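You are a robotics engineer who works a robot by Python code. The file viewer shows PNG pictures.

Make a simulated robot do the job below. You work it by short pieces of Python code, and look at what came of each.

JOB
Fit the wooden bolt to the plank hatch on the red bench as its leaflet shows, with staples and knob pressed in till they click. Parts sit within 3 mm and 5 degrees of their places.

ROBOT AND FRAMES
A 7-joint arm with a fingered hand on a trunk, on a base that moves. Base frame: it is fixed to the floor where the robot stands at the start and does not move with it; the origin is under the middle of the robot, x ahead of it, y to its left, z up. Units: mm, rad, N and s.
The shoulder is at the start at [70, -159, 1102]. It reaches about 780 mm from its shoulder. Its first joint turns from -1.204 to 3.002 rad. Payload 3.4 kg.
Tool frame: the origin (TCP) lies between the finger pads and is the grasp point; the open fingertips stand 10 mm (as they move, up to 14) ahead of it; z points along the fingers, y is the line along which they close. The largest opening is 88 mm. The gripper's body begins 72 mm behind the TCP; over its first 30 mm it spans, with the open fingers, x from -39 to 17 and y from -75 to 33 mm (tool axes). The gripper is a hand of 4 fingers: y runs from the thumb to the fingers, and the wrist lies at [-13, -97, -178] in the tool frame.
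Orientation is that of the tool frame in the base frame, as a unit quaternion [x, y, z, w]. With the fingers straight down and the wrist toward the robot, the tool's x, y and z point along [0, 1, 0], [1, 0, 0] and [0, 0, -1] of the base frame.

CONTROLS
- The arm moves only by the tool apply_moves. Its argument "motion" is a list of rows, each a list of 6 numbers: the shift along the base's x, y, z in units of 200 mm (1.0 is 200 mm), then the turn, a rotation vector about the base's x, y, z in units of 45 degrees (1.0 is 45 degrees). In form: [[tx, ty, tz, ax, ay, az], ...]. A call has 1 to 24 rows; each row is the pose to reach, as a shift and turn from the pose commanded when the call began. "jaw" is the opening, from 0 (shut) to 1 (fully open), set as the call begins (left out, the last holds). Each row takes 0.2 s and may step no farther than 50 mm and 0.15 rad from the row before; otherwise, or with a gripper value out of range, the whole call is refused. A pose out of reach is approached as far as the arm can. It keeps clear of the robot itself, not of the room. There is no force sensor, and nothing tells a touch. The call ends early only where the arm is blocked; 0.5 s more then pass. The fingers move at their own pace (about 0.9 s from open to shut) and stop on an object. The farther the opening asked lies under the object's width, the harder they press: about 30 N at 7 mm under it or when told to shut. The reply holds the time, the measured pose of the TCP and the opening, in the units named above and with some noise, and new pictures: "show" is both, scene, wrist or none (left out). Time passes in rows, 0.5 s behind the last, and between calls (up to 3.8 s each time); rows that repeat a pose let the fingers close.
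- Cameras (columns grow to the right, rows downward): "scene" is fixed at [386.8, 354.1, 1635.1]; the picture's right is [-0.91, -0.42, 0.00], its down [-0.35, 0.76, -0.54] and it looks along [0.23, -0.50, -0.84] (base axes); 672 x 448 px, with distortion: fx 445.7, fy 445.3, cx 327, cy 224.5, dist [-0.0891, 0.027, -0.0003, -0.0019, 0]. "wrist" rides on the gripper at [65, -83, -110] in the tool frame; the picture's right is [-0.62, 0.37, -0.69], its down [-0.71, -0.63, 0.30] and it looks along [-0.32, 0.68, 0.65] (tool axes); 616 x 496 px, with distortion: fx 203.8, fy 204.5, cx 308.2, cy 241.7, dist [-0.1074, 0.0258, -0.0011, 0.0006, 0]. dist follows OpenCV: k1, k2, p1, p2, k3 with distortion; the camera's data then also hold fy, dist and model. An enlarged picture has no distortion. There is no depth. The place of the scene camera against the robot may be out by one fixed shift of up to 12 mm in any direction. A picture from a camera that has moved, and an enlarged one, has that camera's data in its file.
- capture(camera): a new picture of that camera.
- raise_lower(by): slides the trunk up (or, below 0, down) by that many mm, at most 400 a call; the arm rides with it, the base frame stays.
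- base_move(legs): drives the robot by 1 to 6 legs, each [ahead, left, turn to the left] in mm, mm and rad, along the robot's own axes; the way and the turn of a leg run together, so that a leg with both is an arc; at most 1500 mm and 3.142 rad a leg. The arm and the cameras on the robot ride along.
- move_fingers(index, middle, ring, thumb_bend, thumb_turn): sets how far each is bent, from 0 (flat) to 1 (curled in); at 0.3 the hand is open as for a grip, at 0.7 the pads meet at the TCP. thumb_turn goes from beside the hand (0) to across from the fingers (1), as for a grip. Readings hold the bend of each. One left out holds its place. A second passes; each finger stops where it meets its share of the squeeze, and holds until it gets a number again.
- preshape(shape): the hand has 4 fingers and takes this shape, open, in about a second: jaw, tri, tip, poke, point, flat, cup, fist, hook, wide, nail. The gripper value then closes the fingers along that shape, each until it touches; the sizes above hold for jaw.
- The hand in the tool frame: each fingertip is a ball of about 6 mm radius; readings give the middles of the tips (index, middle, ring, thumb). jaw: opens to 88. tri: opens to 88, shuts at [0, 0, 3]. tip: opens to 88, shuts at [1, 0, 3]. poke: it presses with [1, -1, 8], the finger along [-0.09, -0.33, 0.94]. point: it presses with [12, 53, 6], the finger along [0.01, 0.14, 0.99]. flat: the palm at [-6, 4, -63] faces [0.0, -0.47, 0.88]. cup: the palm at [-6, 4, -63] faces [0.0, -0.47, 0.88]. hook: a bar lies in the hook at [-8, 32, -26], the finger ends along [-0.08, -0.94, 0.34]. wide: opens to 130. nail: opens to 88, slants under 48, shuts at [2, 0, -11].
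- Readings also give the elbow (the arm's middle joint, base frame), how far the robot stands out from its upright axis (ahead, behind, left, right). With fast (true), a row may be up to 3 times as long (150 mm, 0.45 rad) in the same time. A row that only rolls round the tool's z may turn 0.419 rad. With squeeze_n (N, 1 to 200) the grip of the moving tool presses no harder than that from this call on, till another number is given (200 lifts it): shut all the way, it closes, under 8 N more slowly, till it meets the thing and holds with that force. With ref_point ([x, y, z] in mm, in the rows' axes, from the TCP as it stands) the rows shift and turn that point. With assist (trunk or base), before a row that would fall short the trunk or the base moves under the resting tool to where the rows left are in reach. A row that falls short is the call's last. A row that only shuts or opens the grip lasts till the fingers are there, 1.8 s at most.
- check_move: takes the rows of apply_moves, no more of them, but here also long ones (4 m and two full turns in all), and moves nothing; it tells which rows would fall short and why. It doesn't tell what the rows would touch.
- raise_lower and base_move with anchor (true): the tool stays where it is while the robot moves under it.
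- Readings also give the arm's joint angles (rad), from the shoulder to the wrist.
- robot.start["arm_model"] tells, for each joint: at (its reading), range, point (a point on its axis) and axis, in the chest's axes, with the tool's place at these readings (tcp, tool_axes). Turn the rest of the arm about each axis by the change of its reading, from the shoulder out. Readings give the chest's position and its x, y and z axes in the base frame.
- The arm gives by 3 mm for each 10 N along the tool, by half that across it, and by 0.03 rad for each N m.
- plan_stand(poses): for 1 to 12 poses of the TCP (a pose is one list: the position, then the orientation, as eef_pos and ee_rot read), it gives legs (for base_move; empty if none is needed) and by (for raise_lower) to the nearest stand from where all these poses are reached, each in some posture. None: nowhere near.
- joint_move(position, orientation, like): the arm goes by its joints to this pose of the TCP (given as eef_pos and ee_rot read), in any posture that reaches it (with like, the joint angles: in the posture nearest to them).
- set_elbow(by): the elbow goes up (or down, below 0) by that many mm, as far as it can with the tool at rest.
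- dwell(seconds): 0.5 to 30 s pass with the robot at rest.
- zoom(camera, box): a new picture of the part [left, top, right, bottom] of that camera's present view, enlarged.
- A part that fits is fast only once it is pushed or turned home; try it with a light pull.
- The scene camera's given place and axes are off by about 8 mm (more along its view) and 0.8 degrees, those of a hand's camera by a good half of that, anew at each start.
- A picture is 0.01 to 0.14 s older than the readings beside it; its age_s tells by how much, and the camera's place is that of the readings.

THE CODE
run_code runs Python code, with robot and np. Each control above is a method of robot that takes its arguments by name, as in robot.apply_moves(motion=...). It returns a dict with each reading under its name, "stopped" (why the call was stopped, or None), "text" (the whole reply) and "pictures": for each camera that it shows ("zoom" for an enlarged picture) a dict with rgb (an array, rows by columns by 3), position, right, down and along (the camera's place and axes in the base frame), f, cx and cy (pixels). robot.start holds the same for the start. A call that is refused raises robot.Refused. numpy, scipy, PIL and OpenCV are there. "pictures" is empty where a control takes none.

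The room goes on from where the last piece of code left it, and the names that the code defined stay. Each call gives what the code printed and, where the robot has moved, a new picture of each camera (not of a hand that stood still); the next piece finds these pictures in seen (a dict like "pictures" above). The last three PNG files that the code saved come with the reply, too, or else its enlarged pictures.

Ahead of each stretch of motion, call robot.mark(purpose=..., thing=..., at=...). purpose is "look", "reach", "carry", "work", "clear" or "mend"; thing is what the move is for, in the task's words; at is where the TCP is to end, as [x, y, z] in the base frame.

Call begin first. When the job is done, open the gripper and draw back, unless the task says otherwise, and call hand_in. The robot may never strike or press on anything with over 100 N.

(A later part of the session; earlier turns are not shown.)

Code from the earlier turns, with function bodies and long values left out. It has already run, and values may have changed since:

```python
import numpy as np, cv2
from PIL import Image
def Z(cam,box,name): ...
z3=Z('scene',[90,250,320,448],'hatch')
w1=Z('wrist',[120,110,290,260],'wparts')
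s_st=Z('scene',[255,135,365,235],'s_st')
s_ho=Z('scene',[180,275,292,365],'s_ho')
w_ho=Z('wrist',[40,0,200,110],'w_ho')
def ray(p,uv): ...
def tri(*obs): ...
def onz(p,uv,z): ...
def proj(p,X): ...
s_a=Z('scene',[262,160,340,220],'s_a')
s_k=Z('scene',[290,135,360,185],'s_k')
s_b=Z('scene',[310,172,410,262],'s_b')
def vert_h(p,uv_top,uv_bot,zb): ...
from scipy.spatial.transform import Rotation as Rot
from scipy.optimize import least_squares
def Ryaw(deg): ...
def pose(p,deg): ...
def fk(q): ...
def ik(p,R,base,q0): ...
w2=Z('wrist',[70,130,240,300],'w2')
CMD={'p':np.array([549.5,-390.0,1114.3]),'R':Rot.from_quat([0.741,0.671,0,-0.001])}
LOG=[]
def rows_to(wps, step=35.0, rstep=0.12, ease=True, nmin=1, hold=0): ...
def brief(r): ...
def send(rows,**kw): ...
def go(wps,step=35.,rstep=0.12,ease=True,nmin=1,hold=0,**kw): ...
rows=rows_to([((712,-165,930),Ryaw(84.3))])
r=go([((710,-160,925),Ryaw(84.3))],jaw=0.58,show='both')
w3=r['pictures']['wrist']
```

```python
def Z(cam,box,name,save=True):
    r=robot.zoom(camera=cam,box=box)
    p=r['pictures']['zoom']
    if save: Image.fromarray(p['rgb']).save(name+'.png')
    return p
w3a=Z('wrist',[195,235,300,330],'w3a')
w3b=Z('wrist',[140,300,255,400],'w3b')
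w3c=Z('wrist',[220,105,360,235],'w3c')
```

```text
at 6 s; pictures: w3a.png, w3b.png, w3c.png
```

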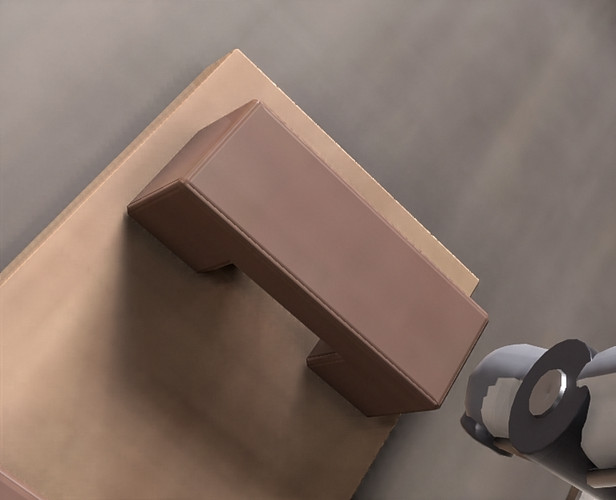

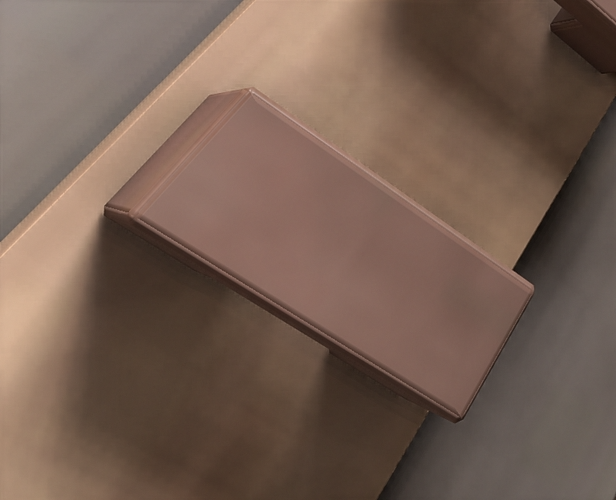

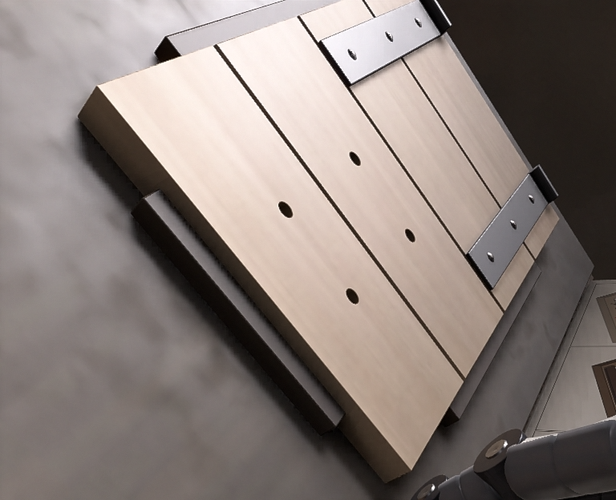

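```python
w3d=Z('wrist',[20,150,190,270],'w3d')
w3e=Z('wrist',[60,415,170,495],'w3e')
s3=Z('scene',[240,110,352,215],'s3')
```

```text
at 6 s; pictures: w3d.png, w3e.png, s3.png
```

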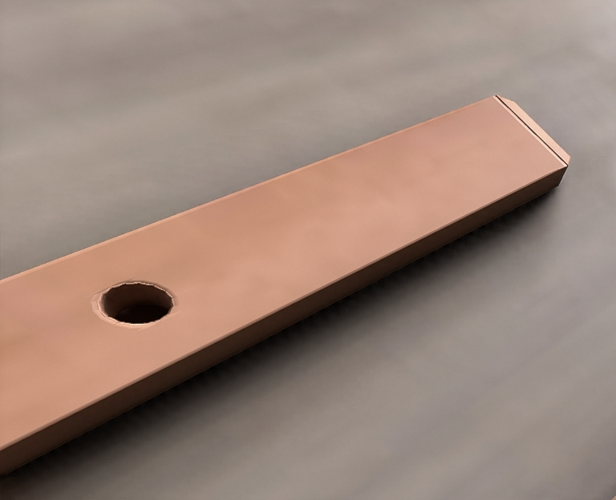

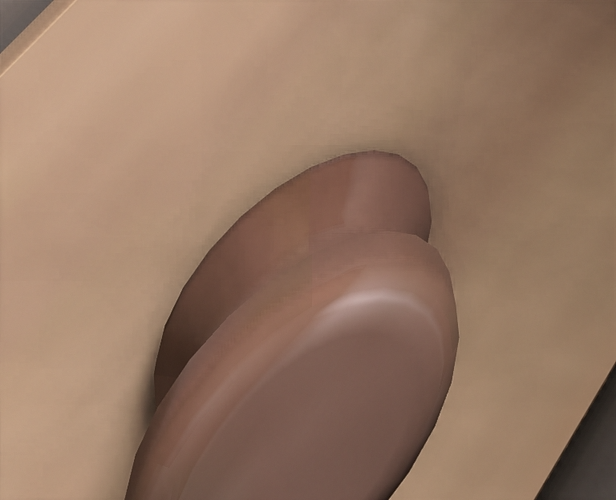

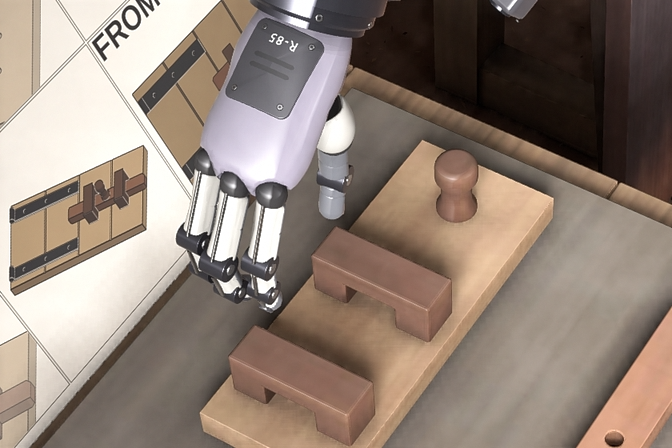

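```python
from scipy import ndimage as ndi
def gray(p): return p['rgb'].astype(np.float32).mean(2)
def hole(p,uv,rad,dbg=None):
    # outer outline of a dark hole -> ellipse centre
    g=ndi.gaussian_filter(gray(p),0.7);c=np.array(uv,float)
    for it in range(3):
        pts=[]
        for a in np.linspace(0,2*np.pi,72,endpoint=False):
            d=np.array([np.cos(a),np.sin(a)]);t=np.arange(1,rad,0.25)
            v=ndi.map_coordinates(g,[c[1]+t*d[1],c[0]+t*d[0]],order=1,mode='nearest')
            bg=np.median(v[-8:]);lo=v.min()
            dv=np.gradient(v)
            ok=np.where(v<bg-0.25*(bg-lo))[0]
            if len(ok)==0: continue
            j=ok[-1];a0=max(0,j-8);k=a0+np.argmax(dv[a0:j+6]);pts.append(c+t[k]*d)
        pts=np.array(pts,np.float32)
        for _ in range(3):
            e=cv2.fitEllipse(pts);th=np.radians(e[2]);Rm=np.array([[np.cos(th),np.sin(th)],[-np.sin(th),np.cos(th)]])
            q=(pts-e[0])@Rm.T/(np.array(e[1])/2);res=np.abs(np.linalg.norm(q,axis=1)-1);pts=pts[res<=max(np.percentile(res,85),0.02)]
        c=np.array(e[0])
    return c,e
def crops(items,name,h=20,k=4,ncol=7):
    T=[]
    for lab,p,uv in items:
        M=np.array([[k,0,(h-uv[0])*k],[0,k,(h-uv[1])*k]],float)
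        im=cv2.warpAffine(p['rgb'],M,(2*h*k,2*h*k),flags=cv2.INTER_CUBIC)
        cv2.drawMarker(im,(h*k,h*k),(0,255,0),cv2.MARKER_CROSS,9,1);cv2.putText(im,lab,(2,12),0,0.42,(0,0,255),1);T.append(im)
    while len(T)%ncol: T.append(T[0]*0)
    Image.fromarray(np.vstack([np.hstack(T[i:i+ncol]) for i in range(0,len(T),ncol)])).save(name+'.png')
PIC=dict(s_ho=s_ho,z3=z3,s_st=s_st,s_a=s_a,s_k=s_k,s_b=s_b,s3=s3,w1=w1,w_ho=w_ho,w2=w2,w3a=w3a,w3b=w3b,w3c=w3c,w3d=w3d,w3e=w3e)
VIEW={k:('S' if k[0] in 'sz' else {'w1':0,'w_':0,'w2':1,'w3':2}[k[:2]]) for k in PIC}
OBS=[]
for pn,n,uv,rad in [('s_ho','AF',(351.5,99),20),('s_ho','AN',(458.5,162),20),('s_ho','BF',(214,281),20),('s_ho','BN',(324,350.5),20),
 ('w_ho','AF',(341,257),22),('w_ho','AN',(229,241.5),24),('w_ho','BF',(207.5,91),24),('w_ho','BN',(72.5,56.5),26),
 ('w3c','AF',(352,296),16),('w3c','AN',(286,209),16),('w3c','BF',(410,235),15),('w3c','BN',(355,159),15),
 ('s_b','bh',(343,203),20),('w1','bh',(240,284),18),('w2','bh',(114,321),26),('w3d','bh',(137,303),55)]:
    c,e=hole(PIC[pn],uv,rad);OBS.append((pn,n,c))
def corner(p,uv,w=5):
    c=np.array([[uv]],np.float32);cv2.cornerSubPix(gray(p),c,(w,w),(-1,-1),(3,50,0.01));return c[0,0].astype(float)
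for pn,n,uv in [('z3','HN',(574,122)),('z3','HF',(385,14)),('w_ho','HN',(114,334)),('w_ho','HF',(537,355)),('w3c','HN',(98,85)),('w3c','HF',(411,470)),
 ('s_k','T1',(533,189)),('s_k','T2',(258,68)),('s_st','T3',(277,397)),('s_a','T4',(59,349)),
 ('w1','T1',(470,366)),('w1','T2',(535,318)),('w1','T3',(276,114)),('w1','T4',(366,96)),
 ('w2','T1',(456,356)),('w2','T2',(537,286)),('w2','T3',(164,92)),('w2','T4',(302,50)),('w3a','T3',(237,49)),('w3a','T4',(479,280))]:
    OBS.append((pn,n,np.array(uv,float)))
crops([(f'{i} {a} {b}',PIC[a],c) for i,(a,b,c) in enumerate(OBS)],'cr')
```

```text
at 6 s; pictures: cr.png
```

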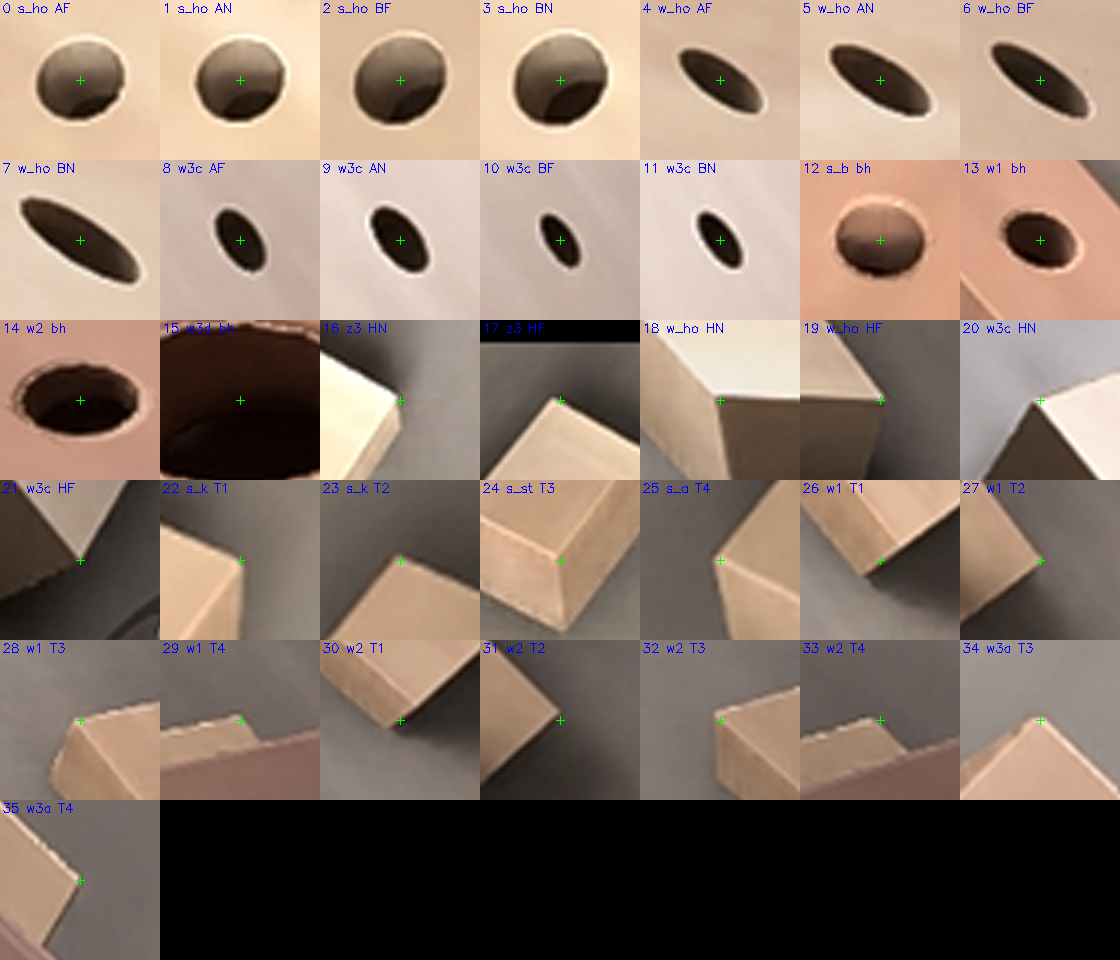

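```python
for i,d in {26:(2,-.75),30:(3,-2.5),31:(0,-2.2),32:(-1,-1.5),33:(-1.7,-.7),29:(0,-1.2),28:(-.7,0),34:(0,-1.2),17:(-1,-1),16:(-.7,-.5),18:(-1,-.7),19:(1,0),20:(-1,0),22:(.7,.5),23:(0,-1.2),24:(-.7,-.7),25:(-1,0)}.items():
    OBS[i]=(OBS[i][0],OBS[i][1],OBS[i][2]+d)
def camR(p):
    R=np.array([p['right'],p['down'],p['along']],float).T;U,_,Vt=np.linalg.svd(R);return U@Vt
def corr(p,c,dv=np.zeros(6)):
    R=camR(p);q=dict(p)
    q['position']=np.array(p['position'])+R@c[:3]+dv[:3]
    R2=Rot.from_rotvec(dv[3:]).as_matrix()@R@Rot.from_rotvec(c[3:]).as_matrix()
    q['right'],q['down'],q['along']=R2.T;return q
def pj(p,X):
    c=(np.atleast_2d(X)-p['position'])@np.array([p['right'],p['down'],p['along']]).T
    return c[:,:2]/c[:,2:]*p['f']+[p['cx'],p['cy']]
CAL={}
PLANES=[['AF','AN','BF','BN','HN','HF'],['T1','T2','T3','T4']]
def BA(verbose=True,sp=0.6,sr=0.002):
    names=sorted({o[1] for o in OBS});views=sorted({VIEW[o[0]] for o in OBS}-{'S'})
    X0=[]
    for n in names:
        ob=[(PIC[a],c) for a,b,c in OBS if b==n];X0.append(tri(*ob)[0] if len(ob)>1 else onz(*ob[0],805))
    nv=len(views)
    def un(x): return x[:6],x[6:12],dict(zip(views,x[12:12+6*nv].reshape(-1,6))),dict(zip(names,x[12+6*nv:].reshape(-1,3)))
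    def f(x):
        cs,cw,dv,X=un(x);out=[];C={}
        for a,b,c in OBS:
            if a not in C: C[a]=corr(PIC[a],cs) if VIEW[a]=='S' else corr(PIC[a],cw,dv[VIEW[a]])
            s=0.5 if b[0] in 'AB' else 1.2
            out+=list((pj(C[a],X[b])[0]-c)/s)
        out+=list(cs/[9,9,11,.01,.01,.01])+list(cw/[3,3,4,.006,.006,.006])
        for v in views: out+=list(dv[v]/([sp]*3+[sr]*3)/(2.5 if v==0 else 1))
        for pl in PLANES:
            zs=np.array([X[n][2] for n in pl if n in X]);out+=list((zs-zs.mean())/0.1)
        return np.array(out)
    s=least_squares(f,np.r_[np.zeros(12+6*nv),np.ravel(X0)],x_scale='jac',loss='soft_l1',f_scale=2)
    cs,cw,dv,X=un(s.x);CAL.update(cs=cs,cw=cw,dv=dv,X=X)
    cov=np.linalg.inv(s.jac.T@s.jac);sd=np.sqrt(np.diag(cov))
    if verbose:
        print('cost',s.cost,'cs',cs[:3],np.degrees(cs[3:]),'cw',cw[:3],np.degrees(cw[3:]),'sd',sd[6:9],np.degrees(sd[9:12]))
        for v in views: print(v,dv[v][:3],np.degrees(dv[v][3:]))
        for i,n in enumerate(names): print(n,X[n],sd[12+6*nv+3*i:][:3])
        rs=s.fun[:2*len(OBS)].reshape(-1,2);print([(OBS[i][:2],rs[i].round(1)) for i in range(len(OBS)) if np.abs(rs[i]).max()>2])
        print('spacing',[round(np.linalg.norm(X[a]-X[b]),2) for a,b in [('AF','AN'),('BF','BN'),('AF','BF'),('AN','BN'),('HF','HN'),('T1','T2'),('T1','T3')]])
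def CP(name):
    v=VIEW[name]
    return corr(PIC[name],CAL['cs']) if v=='S' else corr(PIC[name],CAL['cw'],CAL['dv'].get(v,np.zeros(6)))
BA()
```

```text
cost 9.02673829034864 cs [ 7.25 -5.39  2.64] [-0.3  -0.25 -0.23] cw [-2.62  0.57 -5.66] [-0.3  -0.01 -0.18] sd [2.67 1.84 2.75] [0.23 0.17 0.21]
0 [0.03 0.13 0.93] [-0.1   0.05 -0.  ]
1 [-0.03  0.11 -0.05] [0.02 0.03 0.  ]
2 [ 0.04 -0.09 -0.1 ] [ 0.01 -0.03 -0.01]
AF [699.04  91.54 805.47] [2.12 2.29 4.39]
AN [645.25  96.99 805.46] [1.92 2.2  4.39]
BF [708.08 181.24 805.47] [2.48 2.82 4.39]
BN [654.29 186.72 805.46] [2.29 2.76 4.39]
HF [775.85  28.32 805.47] [2.38 2.24 4.39]
HN [557.27  50.68 805.47] [1.53 1.84 4.39]
T1 [ 647.87 -341.82  803.43] [1.65 1.58 4.46]
T2 [ 737.33 -351.07  803.44] [2.03 1.88 4.46]
T3 [ 671.79 -112.96  803.44] [1.53 1.43 4.46]
T4 [ 760.72 -121.92  803.43] [2.04 1.71 4.46]
bh [ 551.45 -201.02  801.78] [1.04 1.01 4.38]
[(('w1', 'T1'), array([ 2.2, -1.6]))]
spacing [np.float64(54.06), np.float64(54.07), np.float64(90.16), np.float64(90.19), np.float64(219.72), np.float64(89.93), np.float64(230.1)]
at 6 s; pictures: none, as the robot has not moved
```

```python
w3f=Z('wrist',[265,215,385,335],'w3f',False);PIC['w3f']=w3f;VIEW['w3f']=2
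s3f=Z('scene',[255,135,320,190],'s3f',False);PIC['s3f']=s3f;VIEW['s3f']='S'
def tipsW(r):
    return np.array(r['eef_pos'])+Rot.from_quat(r['ee_rot']).apply(r['fingertips'])
def draw_tips(nm,r,out,k=2):
    p=CP(nm);im=cv2.resize(PIC[nm]['rgb'],None,fx=k,fy=k,interpolation=cv2.INTER_CUBIC)
    for T in tipsW(r):
        d=T-p['position'];D=np.linalg.norm(d);d/=D;a=np.cross(d,[0,0,1]);a/=np.linalg.norm(a);b=np.cross(d,a)
        pts=pj(p,[T+6*(a*np.cos(t)+b*np.sin(t)) for t in np.linspace(0,6.28,40)])
        cv2.polylines(im,[np.int32(((pts+.5)*k-.5)*16)],True,(0,255,0),1,cv2.LINE_AA,4)
    Image.fromarray(im).save(out+'.png')
r3=LOG[-1][2]
draw_tips('w3f',r3,'t1');draw_tips('s3f',r3,'t2')
```

```text
at 6 s; pictures: t1.png, t2.png
```

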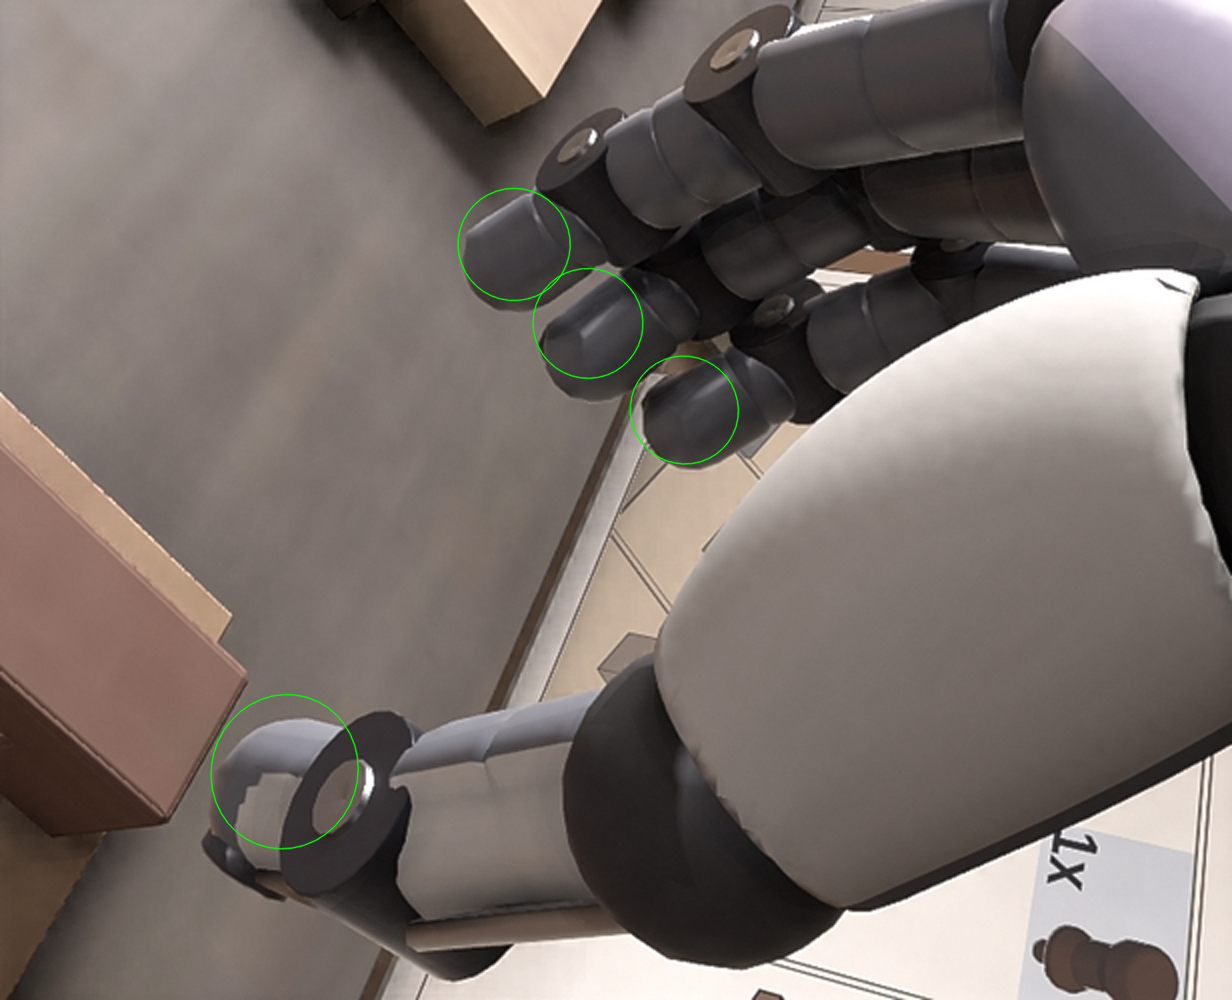

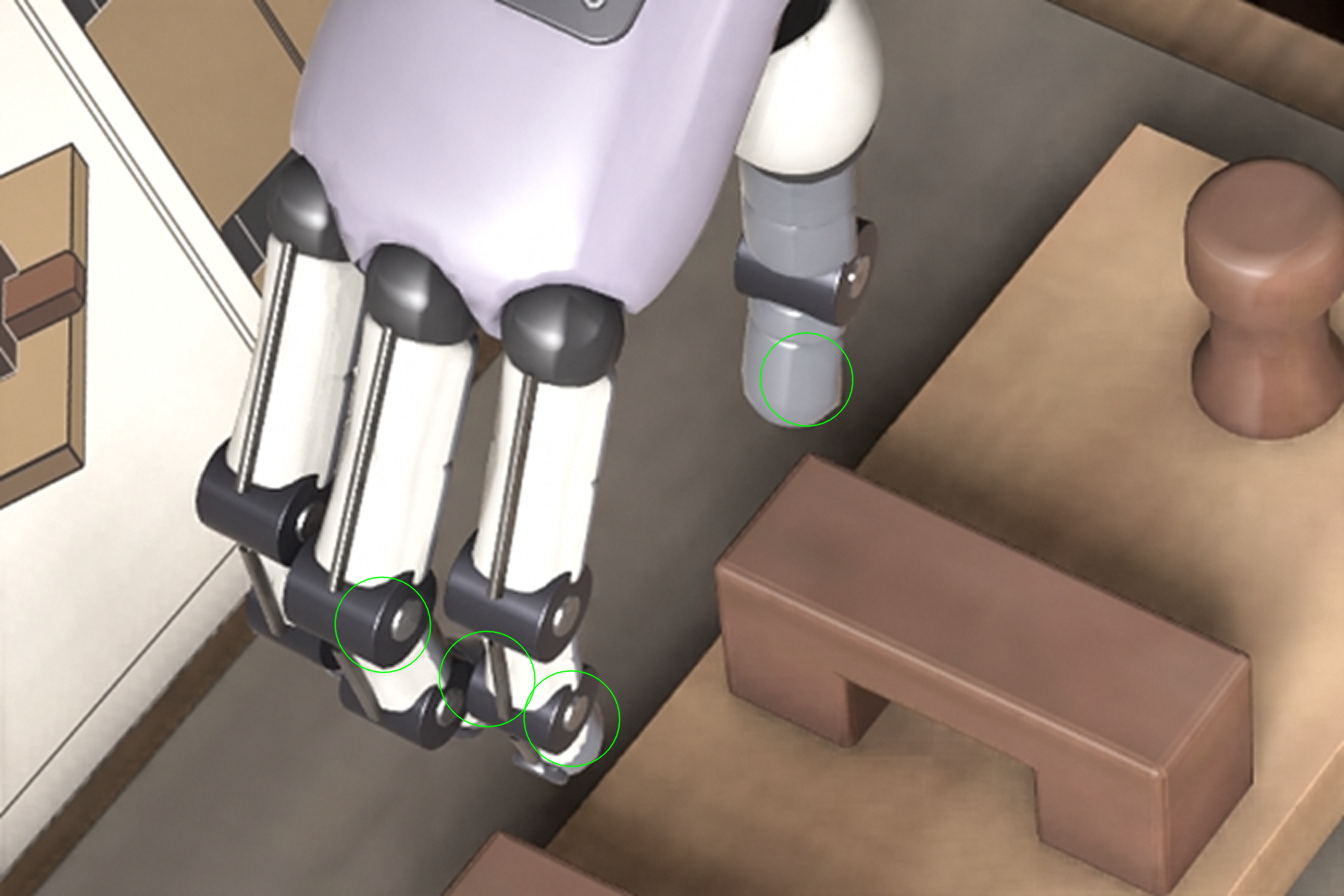

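```python
TIPOBS=[]  # (pic, world point from readings, uv)
T=tipsW(r3)
for i,uv in enumerate([(518,255),(592,345),(697,413),(285,790)]): TIPOBS.append(('w3f',T[i],np.array(uv)/2,2))
TIPOBS+= [('s3f',T[3],np.array((793,378))/2,2),('s3f',T[0],np.array((558,725))/2,2)]
DIST=[('AF','AN',54),('BF','BN',54),('AF','BF',90),('AN','BN',90),('HF','HN',220),('T1','T2',90),('T3','T4',90),('T1','T3',230),('T2','T4',230)]
def BA(verbose=True,sp=0.6,sr=0.002):
    names=sorted({o[1] for o in OBS});views=sorted({VIEW[o[0]] for o in OBS}-{'S'})
    X0=[]
    for n in names:
        ob=[(PIC[a],c) for a,b,c in OBS if b==n];X0.append(tri(*ob)[0] if len(ob)>1 else onz(*ob[0],805))
    nv=len(views)
    def un(x): return x[:6],x[6:12],dict(zip(views,x[12:12+6*nv].reshape(-1,6))),dict(zip(names,x[12+6*nv:].reshape(-1,3)))
    def f(x):
        cs,cw,dv,X=un(x);out=[];C={}
        def cam(a):
            if a not in C: C[a]=corr(PIC[a],cs) if VIEW[a]=='S' else corr(PIC[a],cw,dv[VIEW[a]])
            return C[a]
        for a,b,c in OBS:
            s=0.5 if b[0] in 'AB' else 1.2
            s=max(s,0.12*PIC[a]['f']/np.linalg.norm(X[b]-PIC[a]['position']))
            out+=list((pj(cam(a),X[b])[0]-c)/s)
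        for a,T,c,v in TIPOBS:
            s=0.9*PIC[a]['f']/np.linalg.norm(T-PIC[a]['position']);out+=list((pj(cam(a),T+dv[v][:3])[0]-c)/s)
        out+=list(cs/[9,9,11,.01,.01,.01])+list(cw/[3,3,4,.006,.006,.006])
        for v in views: out+=list(dv[v]/([sp]*3+[sr]*3)/(2.5 if v==0 else 1))
        for pl in PLANES:
            zs=np.array([X[n][2] for n in pl if n in X]);out+=list((zs-zs.mean())/0.1)
        for a,b,d in DIST: out.append((np.linalg.norm(X[a]-X[b])-d)/0.25)
        return np.array(out)
    s=least_squares(f,np.r_[np.zeros(12+6*nv),np.ravel(X0)],x_scale='jac',loss='soft_l1',f_scale=2)
    cs,cw,dv,X=un(s.x);CAL.update(cs=cs,cw=cw,dv=dv,X=X)
    cov=np.linalg.inv(s.jac.T@s.jac);sd=np.sqrt(np.diag(cov))
    if verbose:
        print('cost',s.cost,'cs',cs[:3],np.degrees(cs[3:]),'cw',cw[:3],np.degrees(cw[3:]),'sd',sd[6:9],np.degrees(sd[9:12]))
        for v in views: print(v,dv[v][:3],np.degrees(dv[v][3:]))
        for i,n in enumerate(names): print(n,X[n],sd[12+6*nv+3*i:][:3])
        rs=s.fun[:2*len(OBS)].reshape(-1,2);print([(OBS[i][:2],rs[i].round(1)) for i in range(len(OBS)) if np.abs(rs[i]).max()>2])
BA()
# outline fit: staple frame: x long, y thin, z up, origin = middle of the underside
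def staple_edges(L,W,H,G=33.,GH=16.5):
    ex,ey,ez=np.eye(3);E=[];l,w,g=L/2,W/2,G/2
    for s in (1,-1):
        E.append(((-l,s*w,H),(l,s*w,H),s*ey,ez));E.append(((s*l,-w,H),(s*l,w,H),s*ex,ez));E.append(((s*l,-w,0),(s*l,w,0),s*ex,-ez))
        for t in (1,-1):
            E.append(((s*l,t*w,0),(s*l,t*w,H),s*ex,t*ey));E.append(((s*g,t*w,0),(s*l,t*w,0),t*ey,-ez))
    return E
def sil_points(E,R,t,cam,rad,n=14):
    o=R.T@(cam['position']-t);out=[]
    for k,(a,b,n1,n2) in enumerate(E):
        a=np.array(a,float);b=np.array(b,float);out.append(None)
        e=(b-a)/np.linalg.norm(b-a);s=np.linspace(0.12,0.88,n)[:,None];P=a+(b-a)*s-rad*(n1+n2)
        N=np.cross(e,P-o);N/=np.linalg.norm(N,axis=1)[:,None];N*=np.sign(N@(n1+n2))[:,None]
        vis=((o-a)@n1>0)!=((o-a)@n2>0)
        out[-1]=((P+rad*N)@R.T+t,N@R.T,vis)
    return out
def find_edges(pic,cam,S,srch,mask=None,thr=2.0):
    im=ndi.gaussian_filter(pic['rgb'].astype(np.float32),(0.9,0.9,0));M=[];Hh,Ww=im.shape[:2]
    for k,(P,N,vis) in enumerate(S):
        if not vis: continue
        U=pj(cam,P);tg=U[-1]-U[0]
        if np.linalg.norm(tg)<12: continue
        tg/=np.linalg.norm(tg);nn=np.array([-tg[1],tg[0]]);sc_=cam['f']/np.linalg.norm(P[0]-cam['position'])
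        ts=np.arange(-srch*sc_,srch*sc_,0.25)
        for j,u in enumerate(U):
            if not(6<u[0]<Ww-6 and 6<u[1]<Hh-6): continue
            if mask is not None and mask(k,j,u): continue
            pr=0
            for a in (-2,0,2):
                q=u+a*tg+ts[:,None]*nn
                pr=pr+np.array([ndi.map_coordinates(im[...,c],[q[:,1],q[:,0]],order=1,mode='nearest') for c in range(3)])/3
            g=np.linalg.norm(np.gradient(pr,0.25,axis=1),axis=0);i=np.argmax(g)
            if g[i]>thr and 0<i<len(ts)-1:
                i0,i1=max(0,i-4),min(len(ts),i+5);w=np.maximum(g[i0:i1]-0.7*g[i],0);M.append((k,j,u+(ts[i0:i1]@w/w.sum())*nn,nn,sc_))
    return M
DIM=dict(L=76.,W=26.,H=28.,rad=1.0)
def fit_obj(views,x0,free,edges=staple_edges,srchs=(2.5,1.2,0.7),masks={},out=None,prior=None):
    # x = [x,y,z,rx,ry,yaw(deg),L,W,H,rad]
    x=np.array(x0,float);free=list(free)
    def S(x,cam): return sil_points(edges(*x[6:9]),Rot.from_euler('xyz',x[3:6],degrees=True).as_matrix(),x[:3],cam,x[9])
    for sr in srchs:
        Ms=[find_edges(c,c,S(x,c),sr,masks.get(i)) for i,c in enumerate(views)]
        def f(y):
            z=x.copy();z[free]=y;o=[]
            for c,M in zip(views,Ms):
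                U=[pj(c,s[0]) for s in S(z,c)]
                o+=[(U[k][j]-u)@nn/sc_ for k,j,u,nn,sc_ in M]
            if prior is not None: o+=list(prior(z))
            return np.array(o)
        s=least_squares(f,x[free],loss='cauchy',f_scale=0.2);x[free]=s.x
    print('fit',x,'n',[len(m) for m in Ms],'med res',np.median(np.abs(s.fun)).round(3),'sd',(0.3*np.sqrt(np.diag(np.linalg.pinv(s.jac.T@s.jac)))))
    if out:
        ims=[]
        for c,M in zip(views,Ms):
            im=c['rgb'].copy()
            for P,N,vis in S(x,c):
                if vis: cv2.polylines(im,[np.int32(pj(c,P)*16)],False,(0,255,0),1,cv2.LINE_AA,4)
            for m in M: cv2.circle(im,tuple(np.int32(np.round(m[2]))),1,(255,0,0),-1)
            ims.append(np.pad(im,((0,500-im.shape[0]),(0,0),(0,0))))
        Image.fromarray(np.hstack(ims)).save(out+'.png')
    return x
X=CAL['X'];ztr=X['T1'][2]
def init_top(p,pts,z):
    P=np.array([onz(p,q,z) for q in pts]);return P.mean(0)
c1=init_top(CP('s_a'),[(108,251),(155,194),(364,294),(320,352)],ztr+28);c2=init_top(CP('s_a'),[(255,72),(298,20),(502,113),(461,168)],ztr+28)
S1=fit_obj([CP('s_a'),CP('w3a'),CP('w2')],[c1[0],c1[1],ztr,0,0,-5.8,76,26,28,1],[0,1,2,5,6,7,8],out='f1')
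S2=fit_obj([CP('s_a'),CP('w3b'),CP('w2')],[c2[0],c2[1],ztr,0,0,-5.8,76,26,28,1],[0,1,2,5,6,7,8],out='f2')
```

```text
cost 14.597776857916234 cs [ 9.85 -6.09  2.57] [-0.35 -0.35 -0.21] cw [-3.26 -0.77 -6.53] [-0.38  0.01 -0.25] sd [0.65 0.77 0.82] [0.2  0.13 0.16]
0 [-0.52 -0.56  0.97] [-0.07  0.02 -0.  ]
1 [-0.19 -0.04 -0.04] [-0.02  0.07  0.  ]
2 [ 0.3   0.17 -0.12] [ 0.03 -0.   -0.01]
AF [697.99  91.45 805.91] [1.23 0.87 1.05]
AN [644.23  96.9  805.9 ] [1.24 0.83 1.05]
BF [707.05 181.03 805.89] [1.49 0.92 1.07]
BN [653.28 186.5  805.89] [1.5  0.89 1.07]
HF [775.05  28.44 805.9 ] [1.11 1.03 1.06]
HN [556.24  50.68 805.9 ] [1.15 0.89 1.06]
T1 [ 646.91 -341.47  803.87] [1.01 0.76 0.96]
T2 [ 736.42 -350.59  803.89] [1.03 0.85 0.96]
T3 [ 670.56 -112.73  803.89] [0.79 0.75 0.96]
T4 [ 759.89 -121.77  803.87] [0.8  0.86 0.96]
bh [ 550.46 -200.78  802.53] [0.78 0.74 1.16]
[(('w1', 'T1'), array([ 2.1, -1.4]))]
fit [ 711.61 -151.9   804.34    0.      0.     -5.73   75.63   25.87   28.2     1.  ] n [97, 98, 78] med res 0.056 sd [0.04 0.03 0.1  0.06 0.07 0.08 0.16]
fit [ 703.65 -231.9   803.65    0.      0.     -5.82   75.86   25.38   28.93    1.  ] n [97, 89, 84] med res 0.09 sd [0.06 0.03 0.13 0.05 0.11 0.07 0.21]
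at 6 s; pictures: f1.png, f2.png
```

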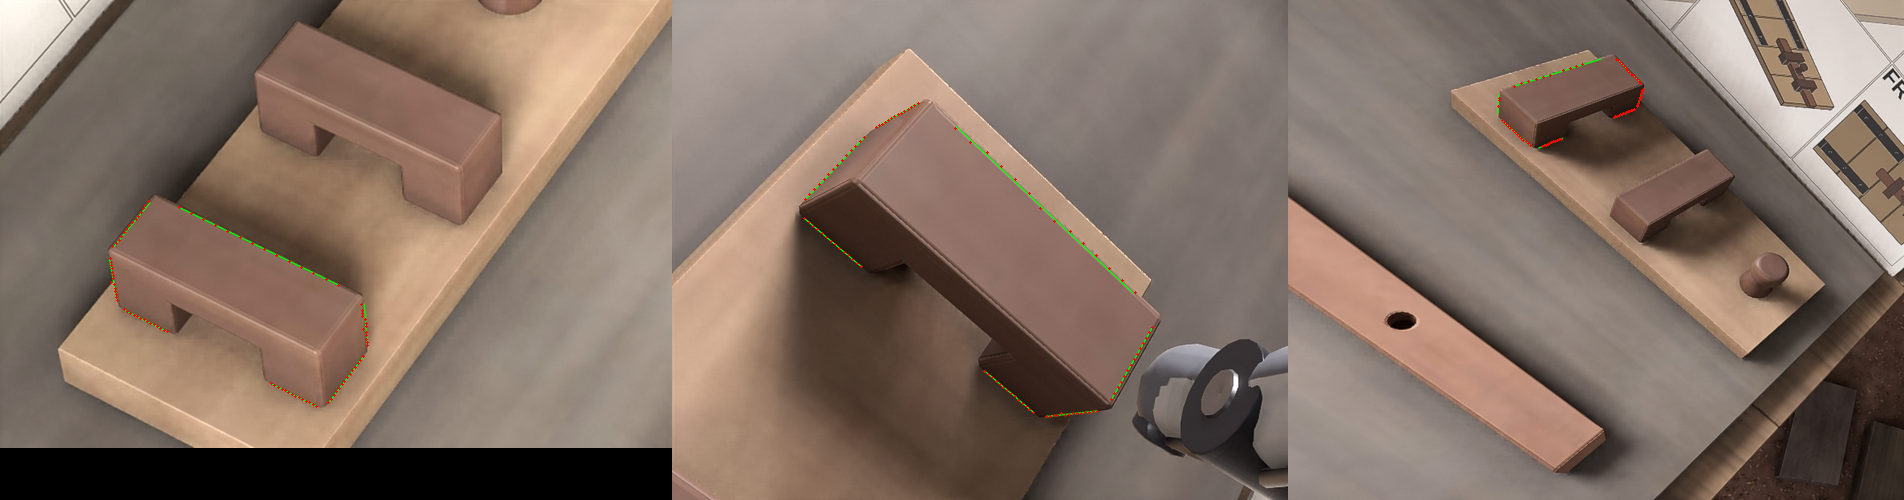

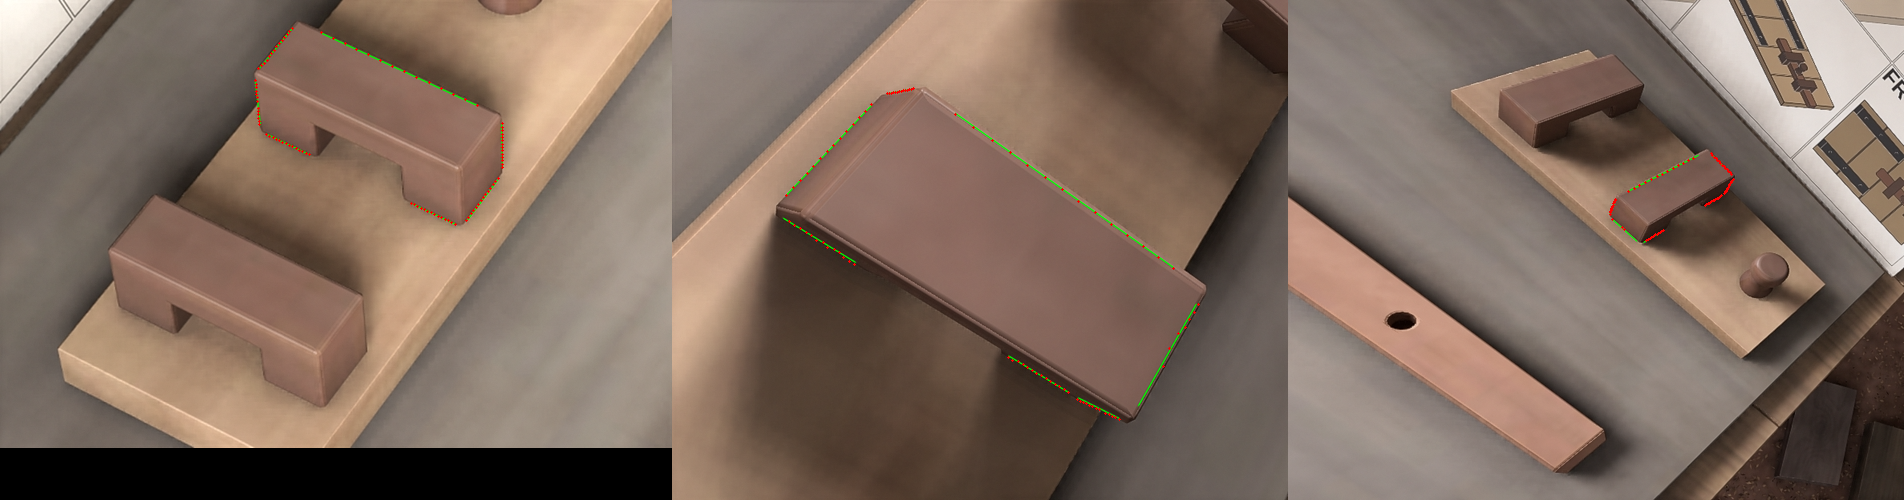

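```python
for c,R,r in LOG:
    p=r['pictures']['wrist'];Rm=Rot.from_quat(r['ee_rot']);print(Rm.inv().apply(p['position']-r['eef_pos']),Rm.inv().apply(camR(p).T).round(4).tolist())
r=robot.start;p=r['pictures']['wrist'];Rm=Rot.from_quat(r['ee_rot']);print(Rm.inv().apply(p['position']-r['eef_pos']),Rm.inv().apply(camR(p).T).round(4).tolist())
g=np.array([709.8,-151.0,829.3])
robot.mark(purpose='reach',thing='first staple',at=list(g))
r=go([(g+[0,0,35],Ryaw(84.1)),(g,Ryaw(84.1))],step=22,show='both')
r4=r
w4=Z('wrist',[215,190,375,350],'w4');s4=Z('scene',[245,150,335,225],'s4')
```

```text
[  64.26  -83.99 -108.65] [[-0.6202, 0.3675, -0.693], [-0.7138, -0.6307, 0.3043], [-0.3253, 0.6834, 0.6535]]
[  63.95  -82.45 -109.29] [[-0.6194, 0.368, -0.6934], [-0.7147, -0.6299, 0.3041], [-0.3249, 0.6839, 0.6532]]
t 8.0 stopped None pos [707.7, -150.5, 830.2] cmd [ 709.8 -151.   829.3] rot err deg [-0.11  0.12 -0.06] open 49.9
 q [2.03, -0.024, -0.23, 1.312, 1.016, -1.096, -2.318] elbow [502.9, -167.0, 1204.0] chest [190.3, 23.9, 1103.5] tips [[4.6, 30.6, 3.1], [-8.0, 30.9, 2.7], [-23.3, 31.5, 0.7], [0.0, -31.6, 2.6]]
at 8 s; pictures: scene, wrist, w4.png, s4.png
```

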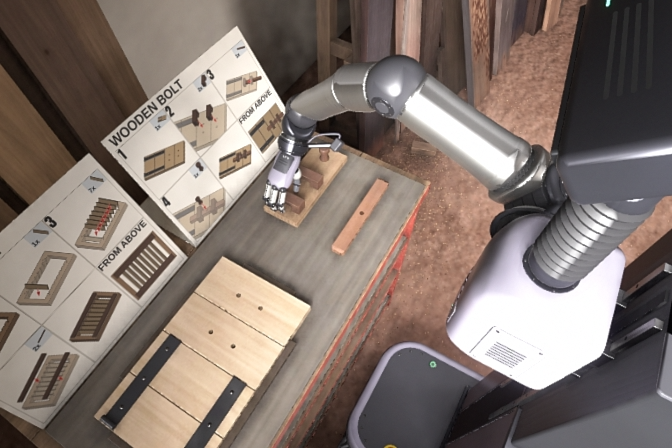

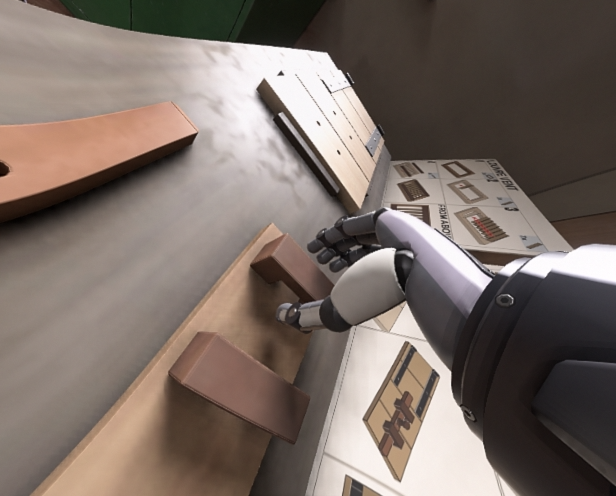

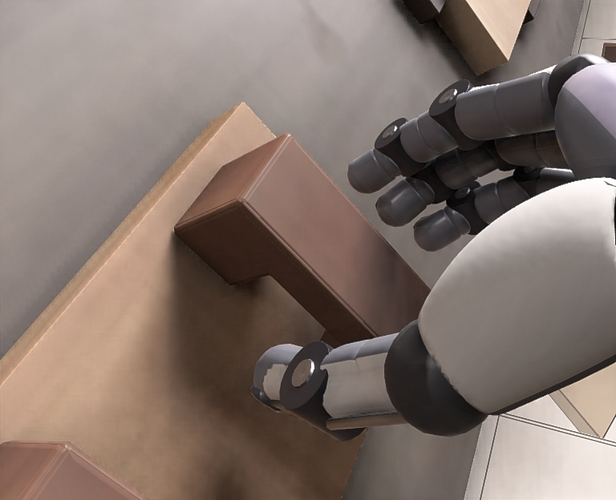

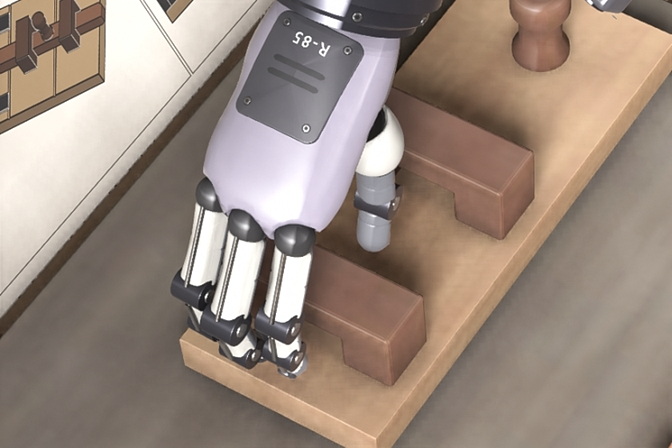

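```python
def mount():
    rs=[robot.start]+[l[2] for l in LOG if 'wrist' in l[2]['pictures']]
    offs=[Rot.from_quat(r['ee_rot']).inv().apply(r['pictures']['wrist']['position']-r['eef_pos']) for r in rs]
    Rm=Rot.from_matrix([Rot.from_quat(r['ee_rot']).inv().as_matrix()@camR(r['pictures']['wrist']) for r in rs]).mean()
    return np.array(offs),Rm
offs,RM=mount();print(offs)
OFF=np.array([64.8,-83.,-109.6])
def tool_of(p):
    R=Rot.from_matrix(camR(p))*RM.inv();return np.array(p['position'])-R.apply(OFF),R
print(tool_of(w4)[0],tool_of(w3a)[0])
def reg(name,p,v): PIC[name]=p;VIEW[name]=v
reg('w4',w4,3);reg('s4',s4,'S')
w4b=Z('wrist',[155,315,325,455],'w4b',False);reg('w4b',w4b,3)
w4c=Z('wrist',[250,70,390,220],'w4c',False);reg('w4c',w4c,3)
x=fit_obj([CP('w4b')],np.r_[S2[:6],76,26,28.5,1],[0,1,2,5],out='f1')
x=fit_obj([CP('w4')],np.r_[S1[:6],76,26,28.5,1],[0,1,2,5],out='f2',masks={0:lambda k,j,u:u[0]>410 or (u[0]>255 and u[1]>335)})
t,R=tool_of(w4);print('staple in tool',R.inv().apply(x[:3]-t))
```

```text
[[  63.95  -82.45 -109.29]
 [  64.26  -83.99 -108.65]
 [  64.51  -83.46 -109.4 ]]
[ 707.93 -151.07  829.94] [ 709.95 -162.24  924.35]
fit [ 703.89 -230.74  803.45    0.      0.     -5.79   76.     26.     28.5     1.  ] n [58] med res 0.03 sd [0.12 0.04 0.4  0.1 ]
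fit [ 711.56 -151.2   804.76    0.      0.     -6.06   76.     26.     28.5     1.  ] n [49] med res 0.053 sd [0.22 0.5  0.59 0.51]
staple in tool [-3.68  0.32 25.17]
at 8 s; pictures: f1.png, f2.png
```

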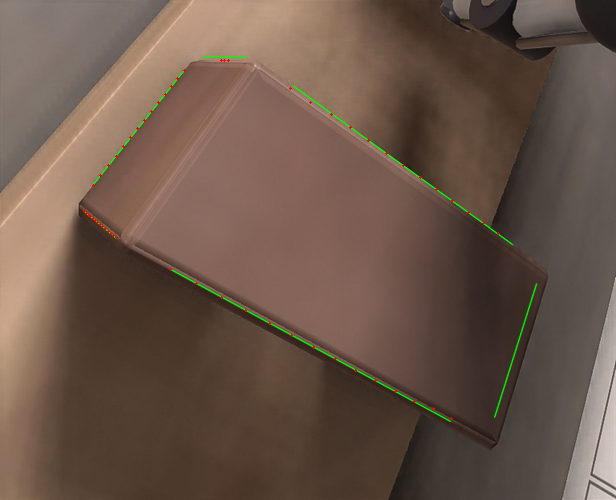

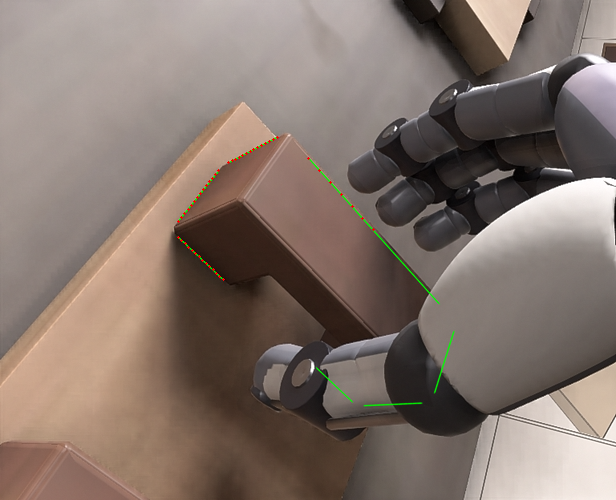

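```python
robot.mark(purpose='reach',thing='first staple',at=list(CMD['p']))
r=send([[0,0,0,0,0,0]],jaw=0.0,squeeze_n=30,show='wrist')
w5=Z('wrist',[215,190,375,350],'w5')
if 20<r['opening']<29:
    p=CMD['p'].copy()
    robot.mark(purpose='carry',thing='first staple',at=list(p+[0,0,45]))
    r=send([[0,0,z/200,0,0,0] for z in (5,12,21,33,45)],show='both')
    w6=Z('wrist',[215,190,375,350],'w6');s6=Z('scene',[245,140,335,215],'s6')
```

```text
t 10.1 stopped None pos [708.0, -150.2, 830.4] cmd [ 709.8 -151.   829.3] rot err deg [-0.22  0.13  0.28] open 17.3
 q [2.03, -0.024, -0.23, 1.309, 1.012, -1.1, -2.318] elbow [502.9, -167.0, 1204.0] chest [190.4, 24.0, 1103.4] tips [[2.2, 13.6, 3.5], [-9.3, 14.9, 3.2], [-22.6, 14.5, 0.4], [-0.6, -17.6, 1.7]]
at 10 s; pictures: scene, wrist, w5.png
```

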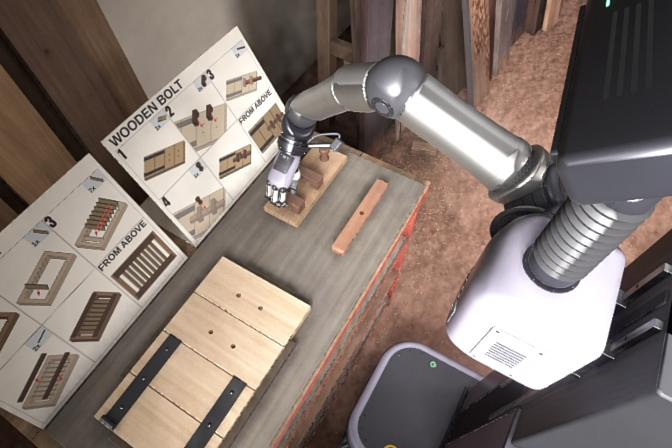

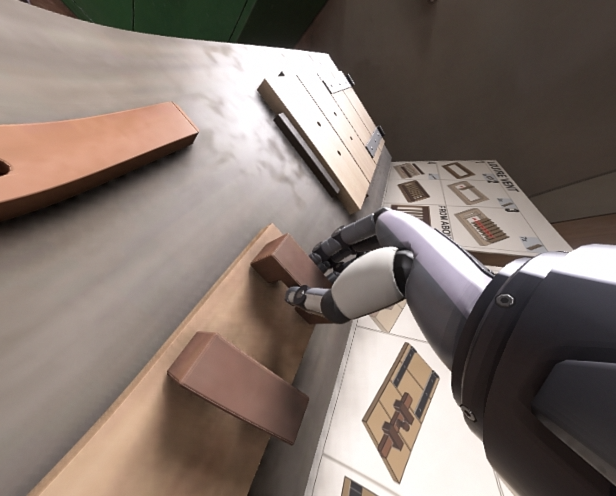

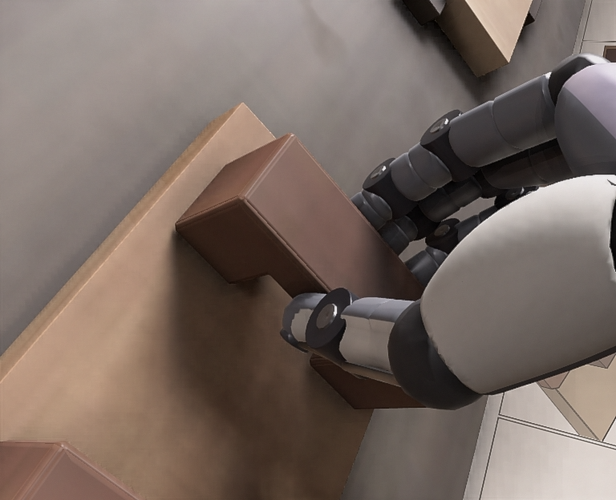

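```python
r5=LOG[-1][2];print(r5['text'])
reg('w5',w5,4)
s5=Z('scene',[255,175,315,220],'s5');reg('s5',s5,'S')
w5z=Z('wrist',[270,235,360,325],'w5z',False);reg('w5z',w5z,4)
draw_tips('w5z',r5,'t1');draw_tips('s5',r5,'t2')
```

```text
time_s: 10.1
eef_pos: [708.0, -150.2, 830.4]
ee_rot: [0.049, 0.999, -0.002, -0.001]
opening: 17.3
shape: jaw
bend: [0.63, 0.62, 0.63, 0.59, 1.0]
fingertips: [[2.2, 13.6, 3.5], [-9.3, 14.9, 3.2], [-22.6, 14.5, 0.4], [-0.6, -17.6, 1.7]]
joint angles: [2.03, -0.024, -0.23, 1.309, 1.012, -1.1, -2.318]
elbow: [502.9, -167.0, 1204.0]
joints allow a turn about the tool's z of: [1.571, -1.396]
trunk travel left (down, up): [-725.0, 115.0]
robot x, y, heading: [186.8, 24.4, -0.102]
stands out: [597.0, 250.0, 245.0, 280.0]
chest position: [190.4, 24.0, 1103.4]
chest axes: [[0.9951, -0.0984, -0.001], [0.0984, 0.9951, 0.0007], [0.001, -0.0008, 1.0]]
at 10 s; pictures: s5.png, t1.png, t2.png
```

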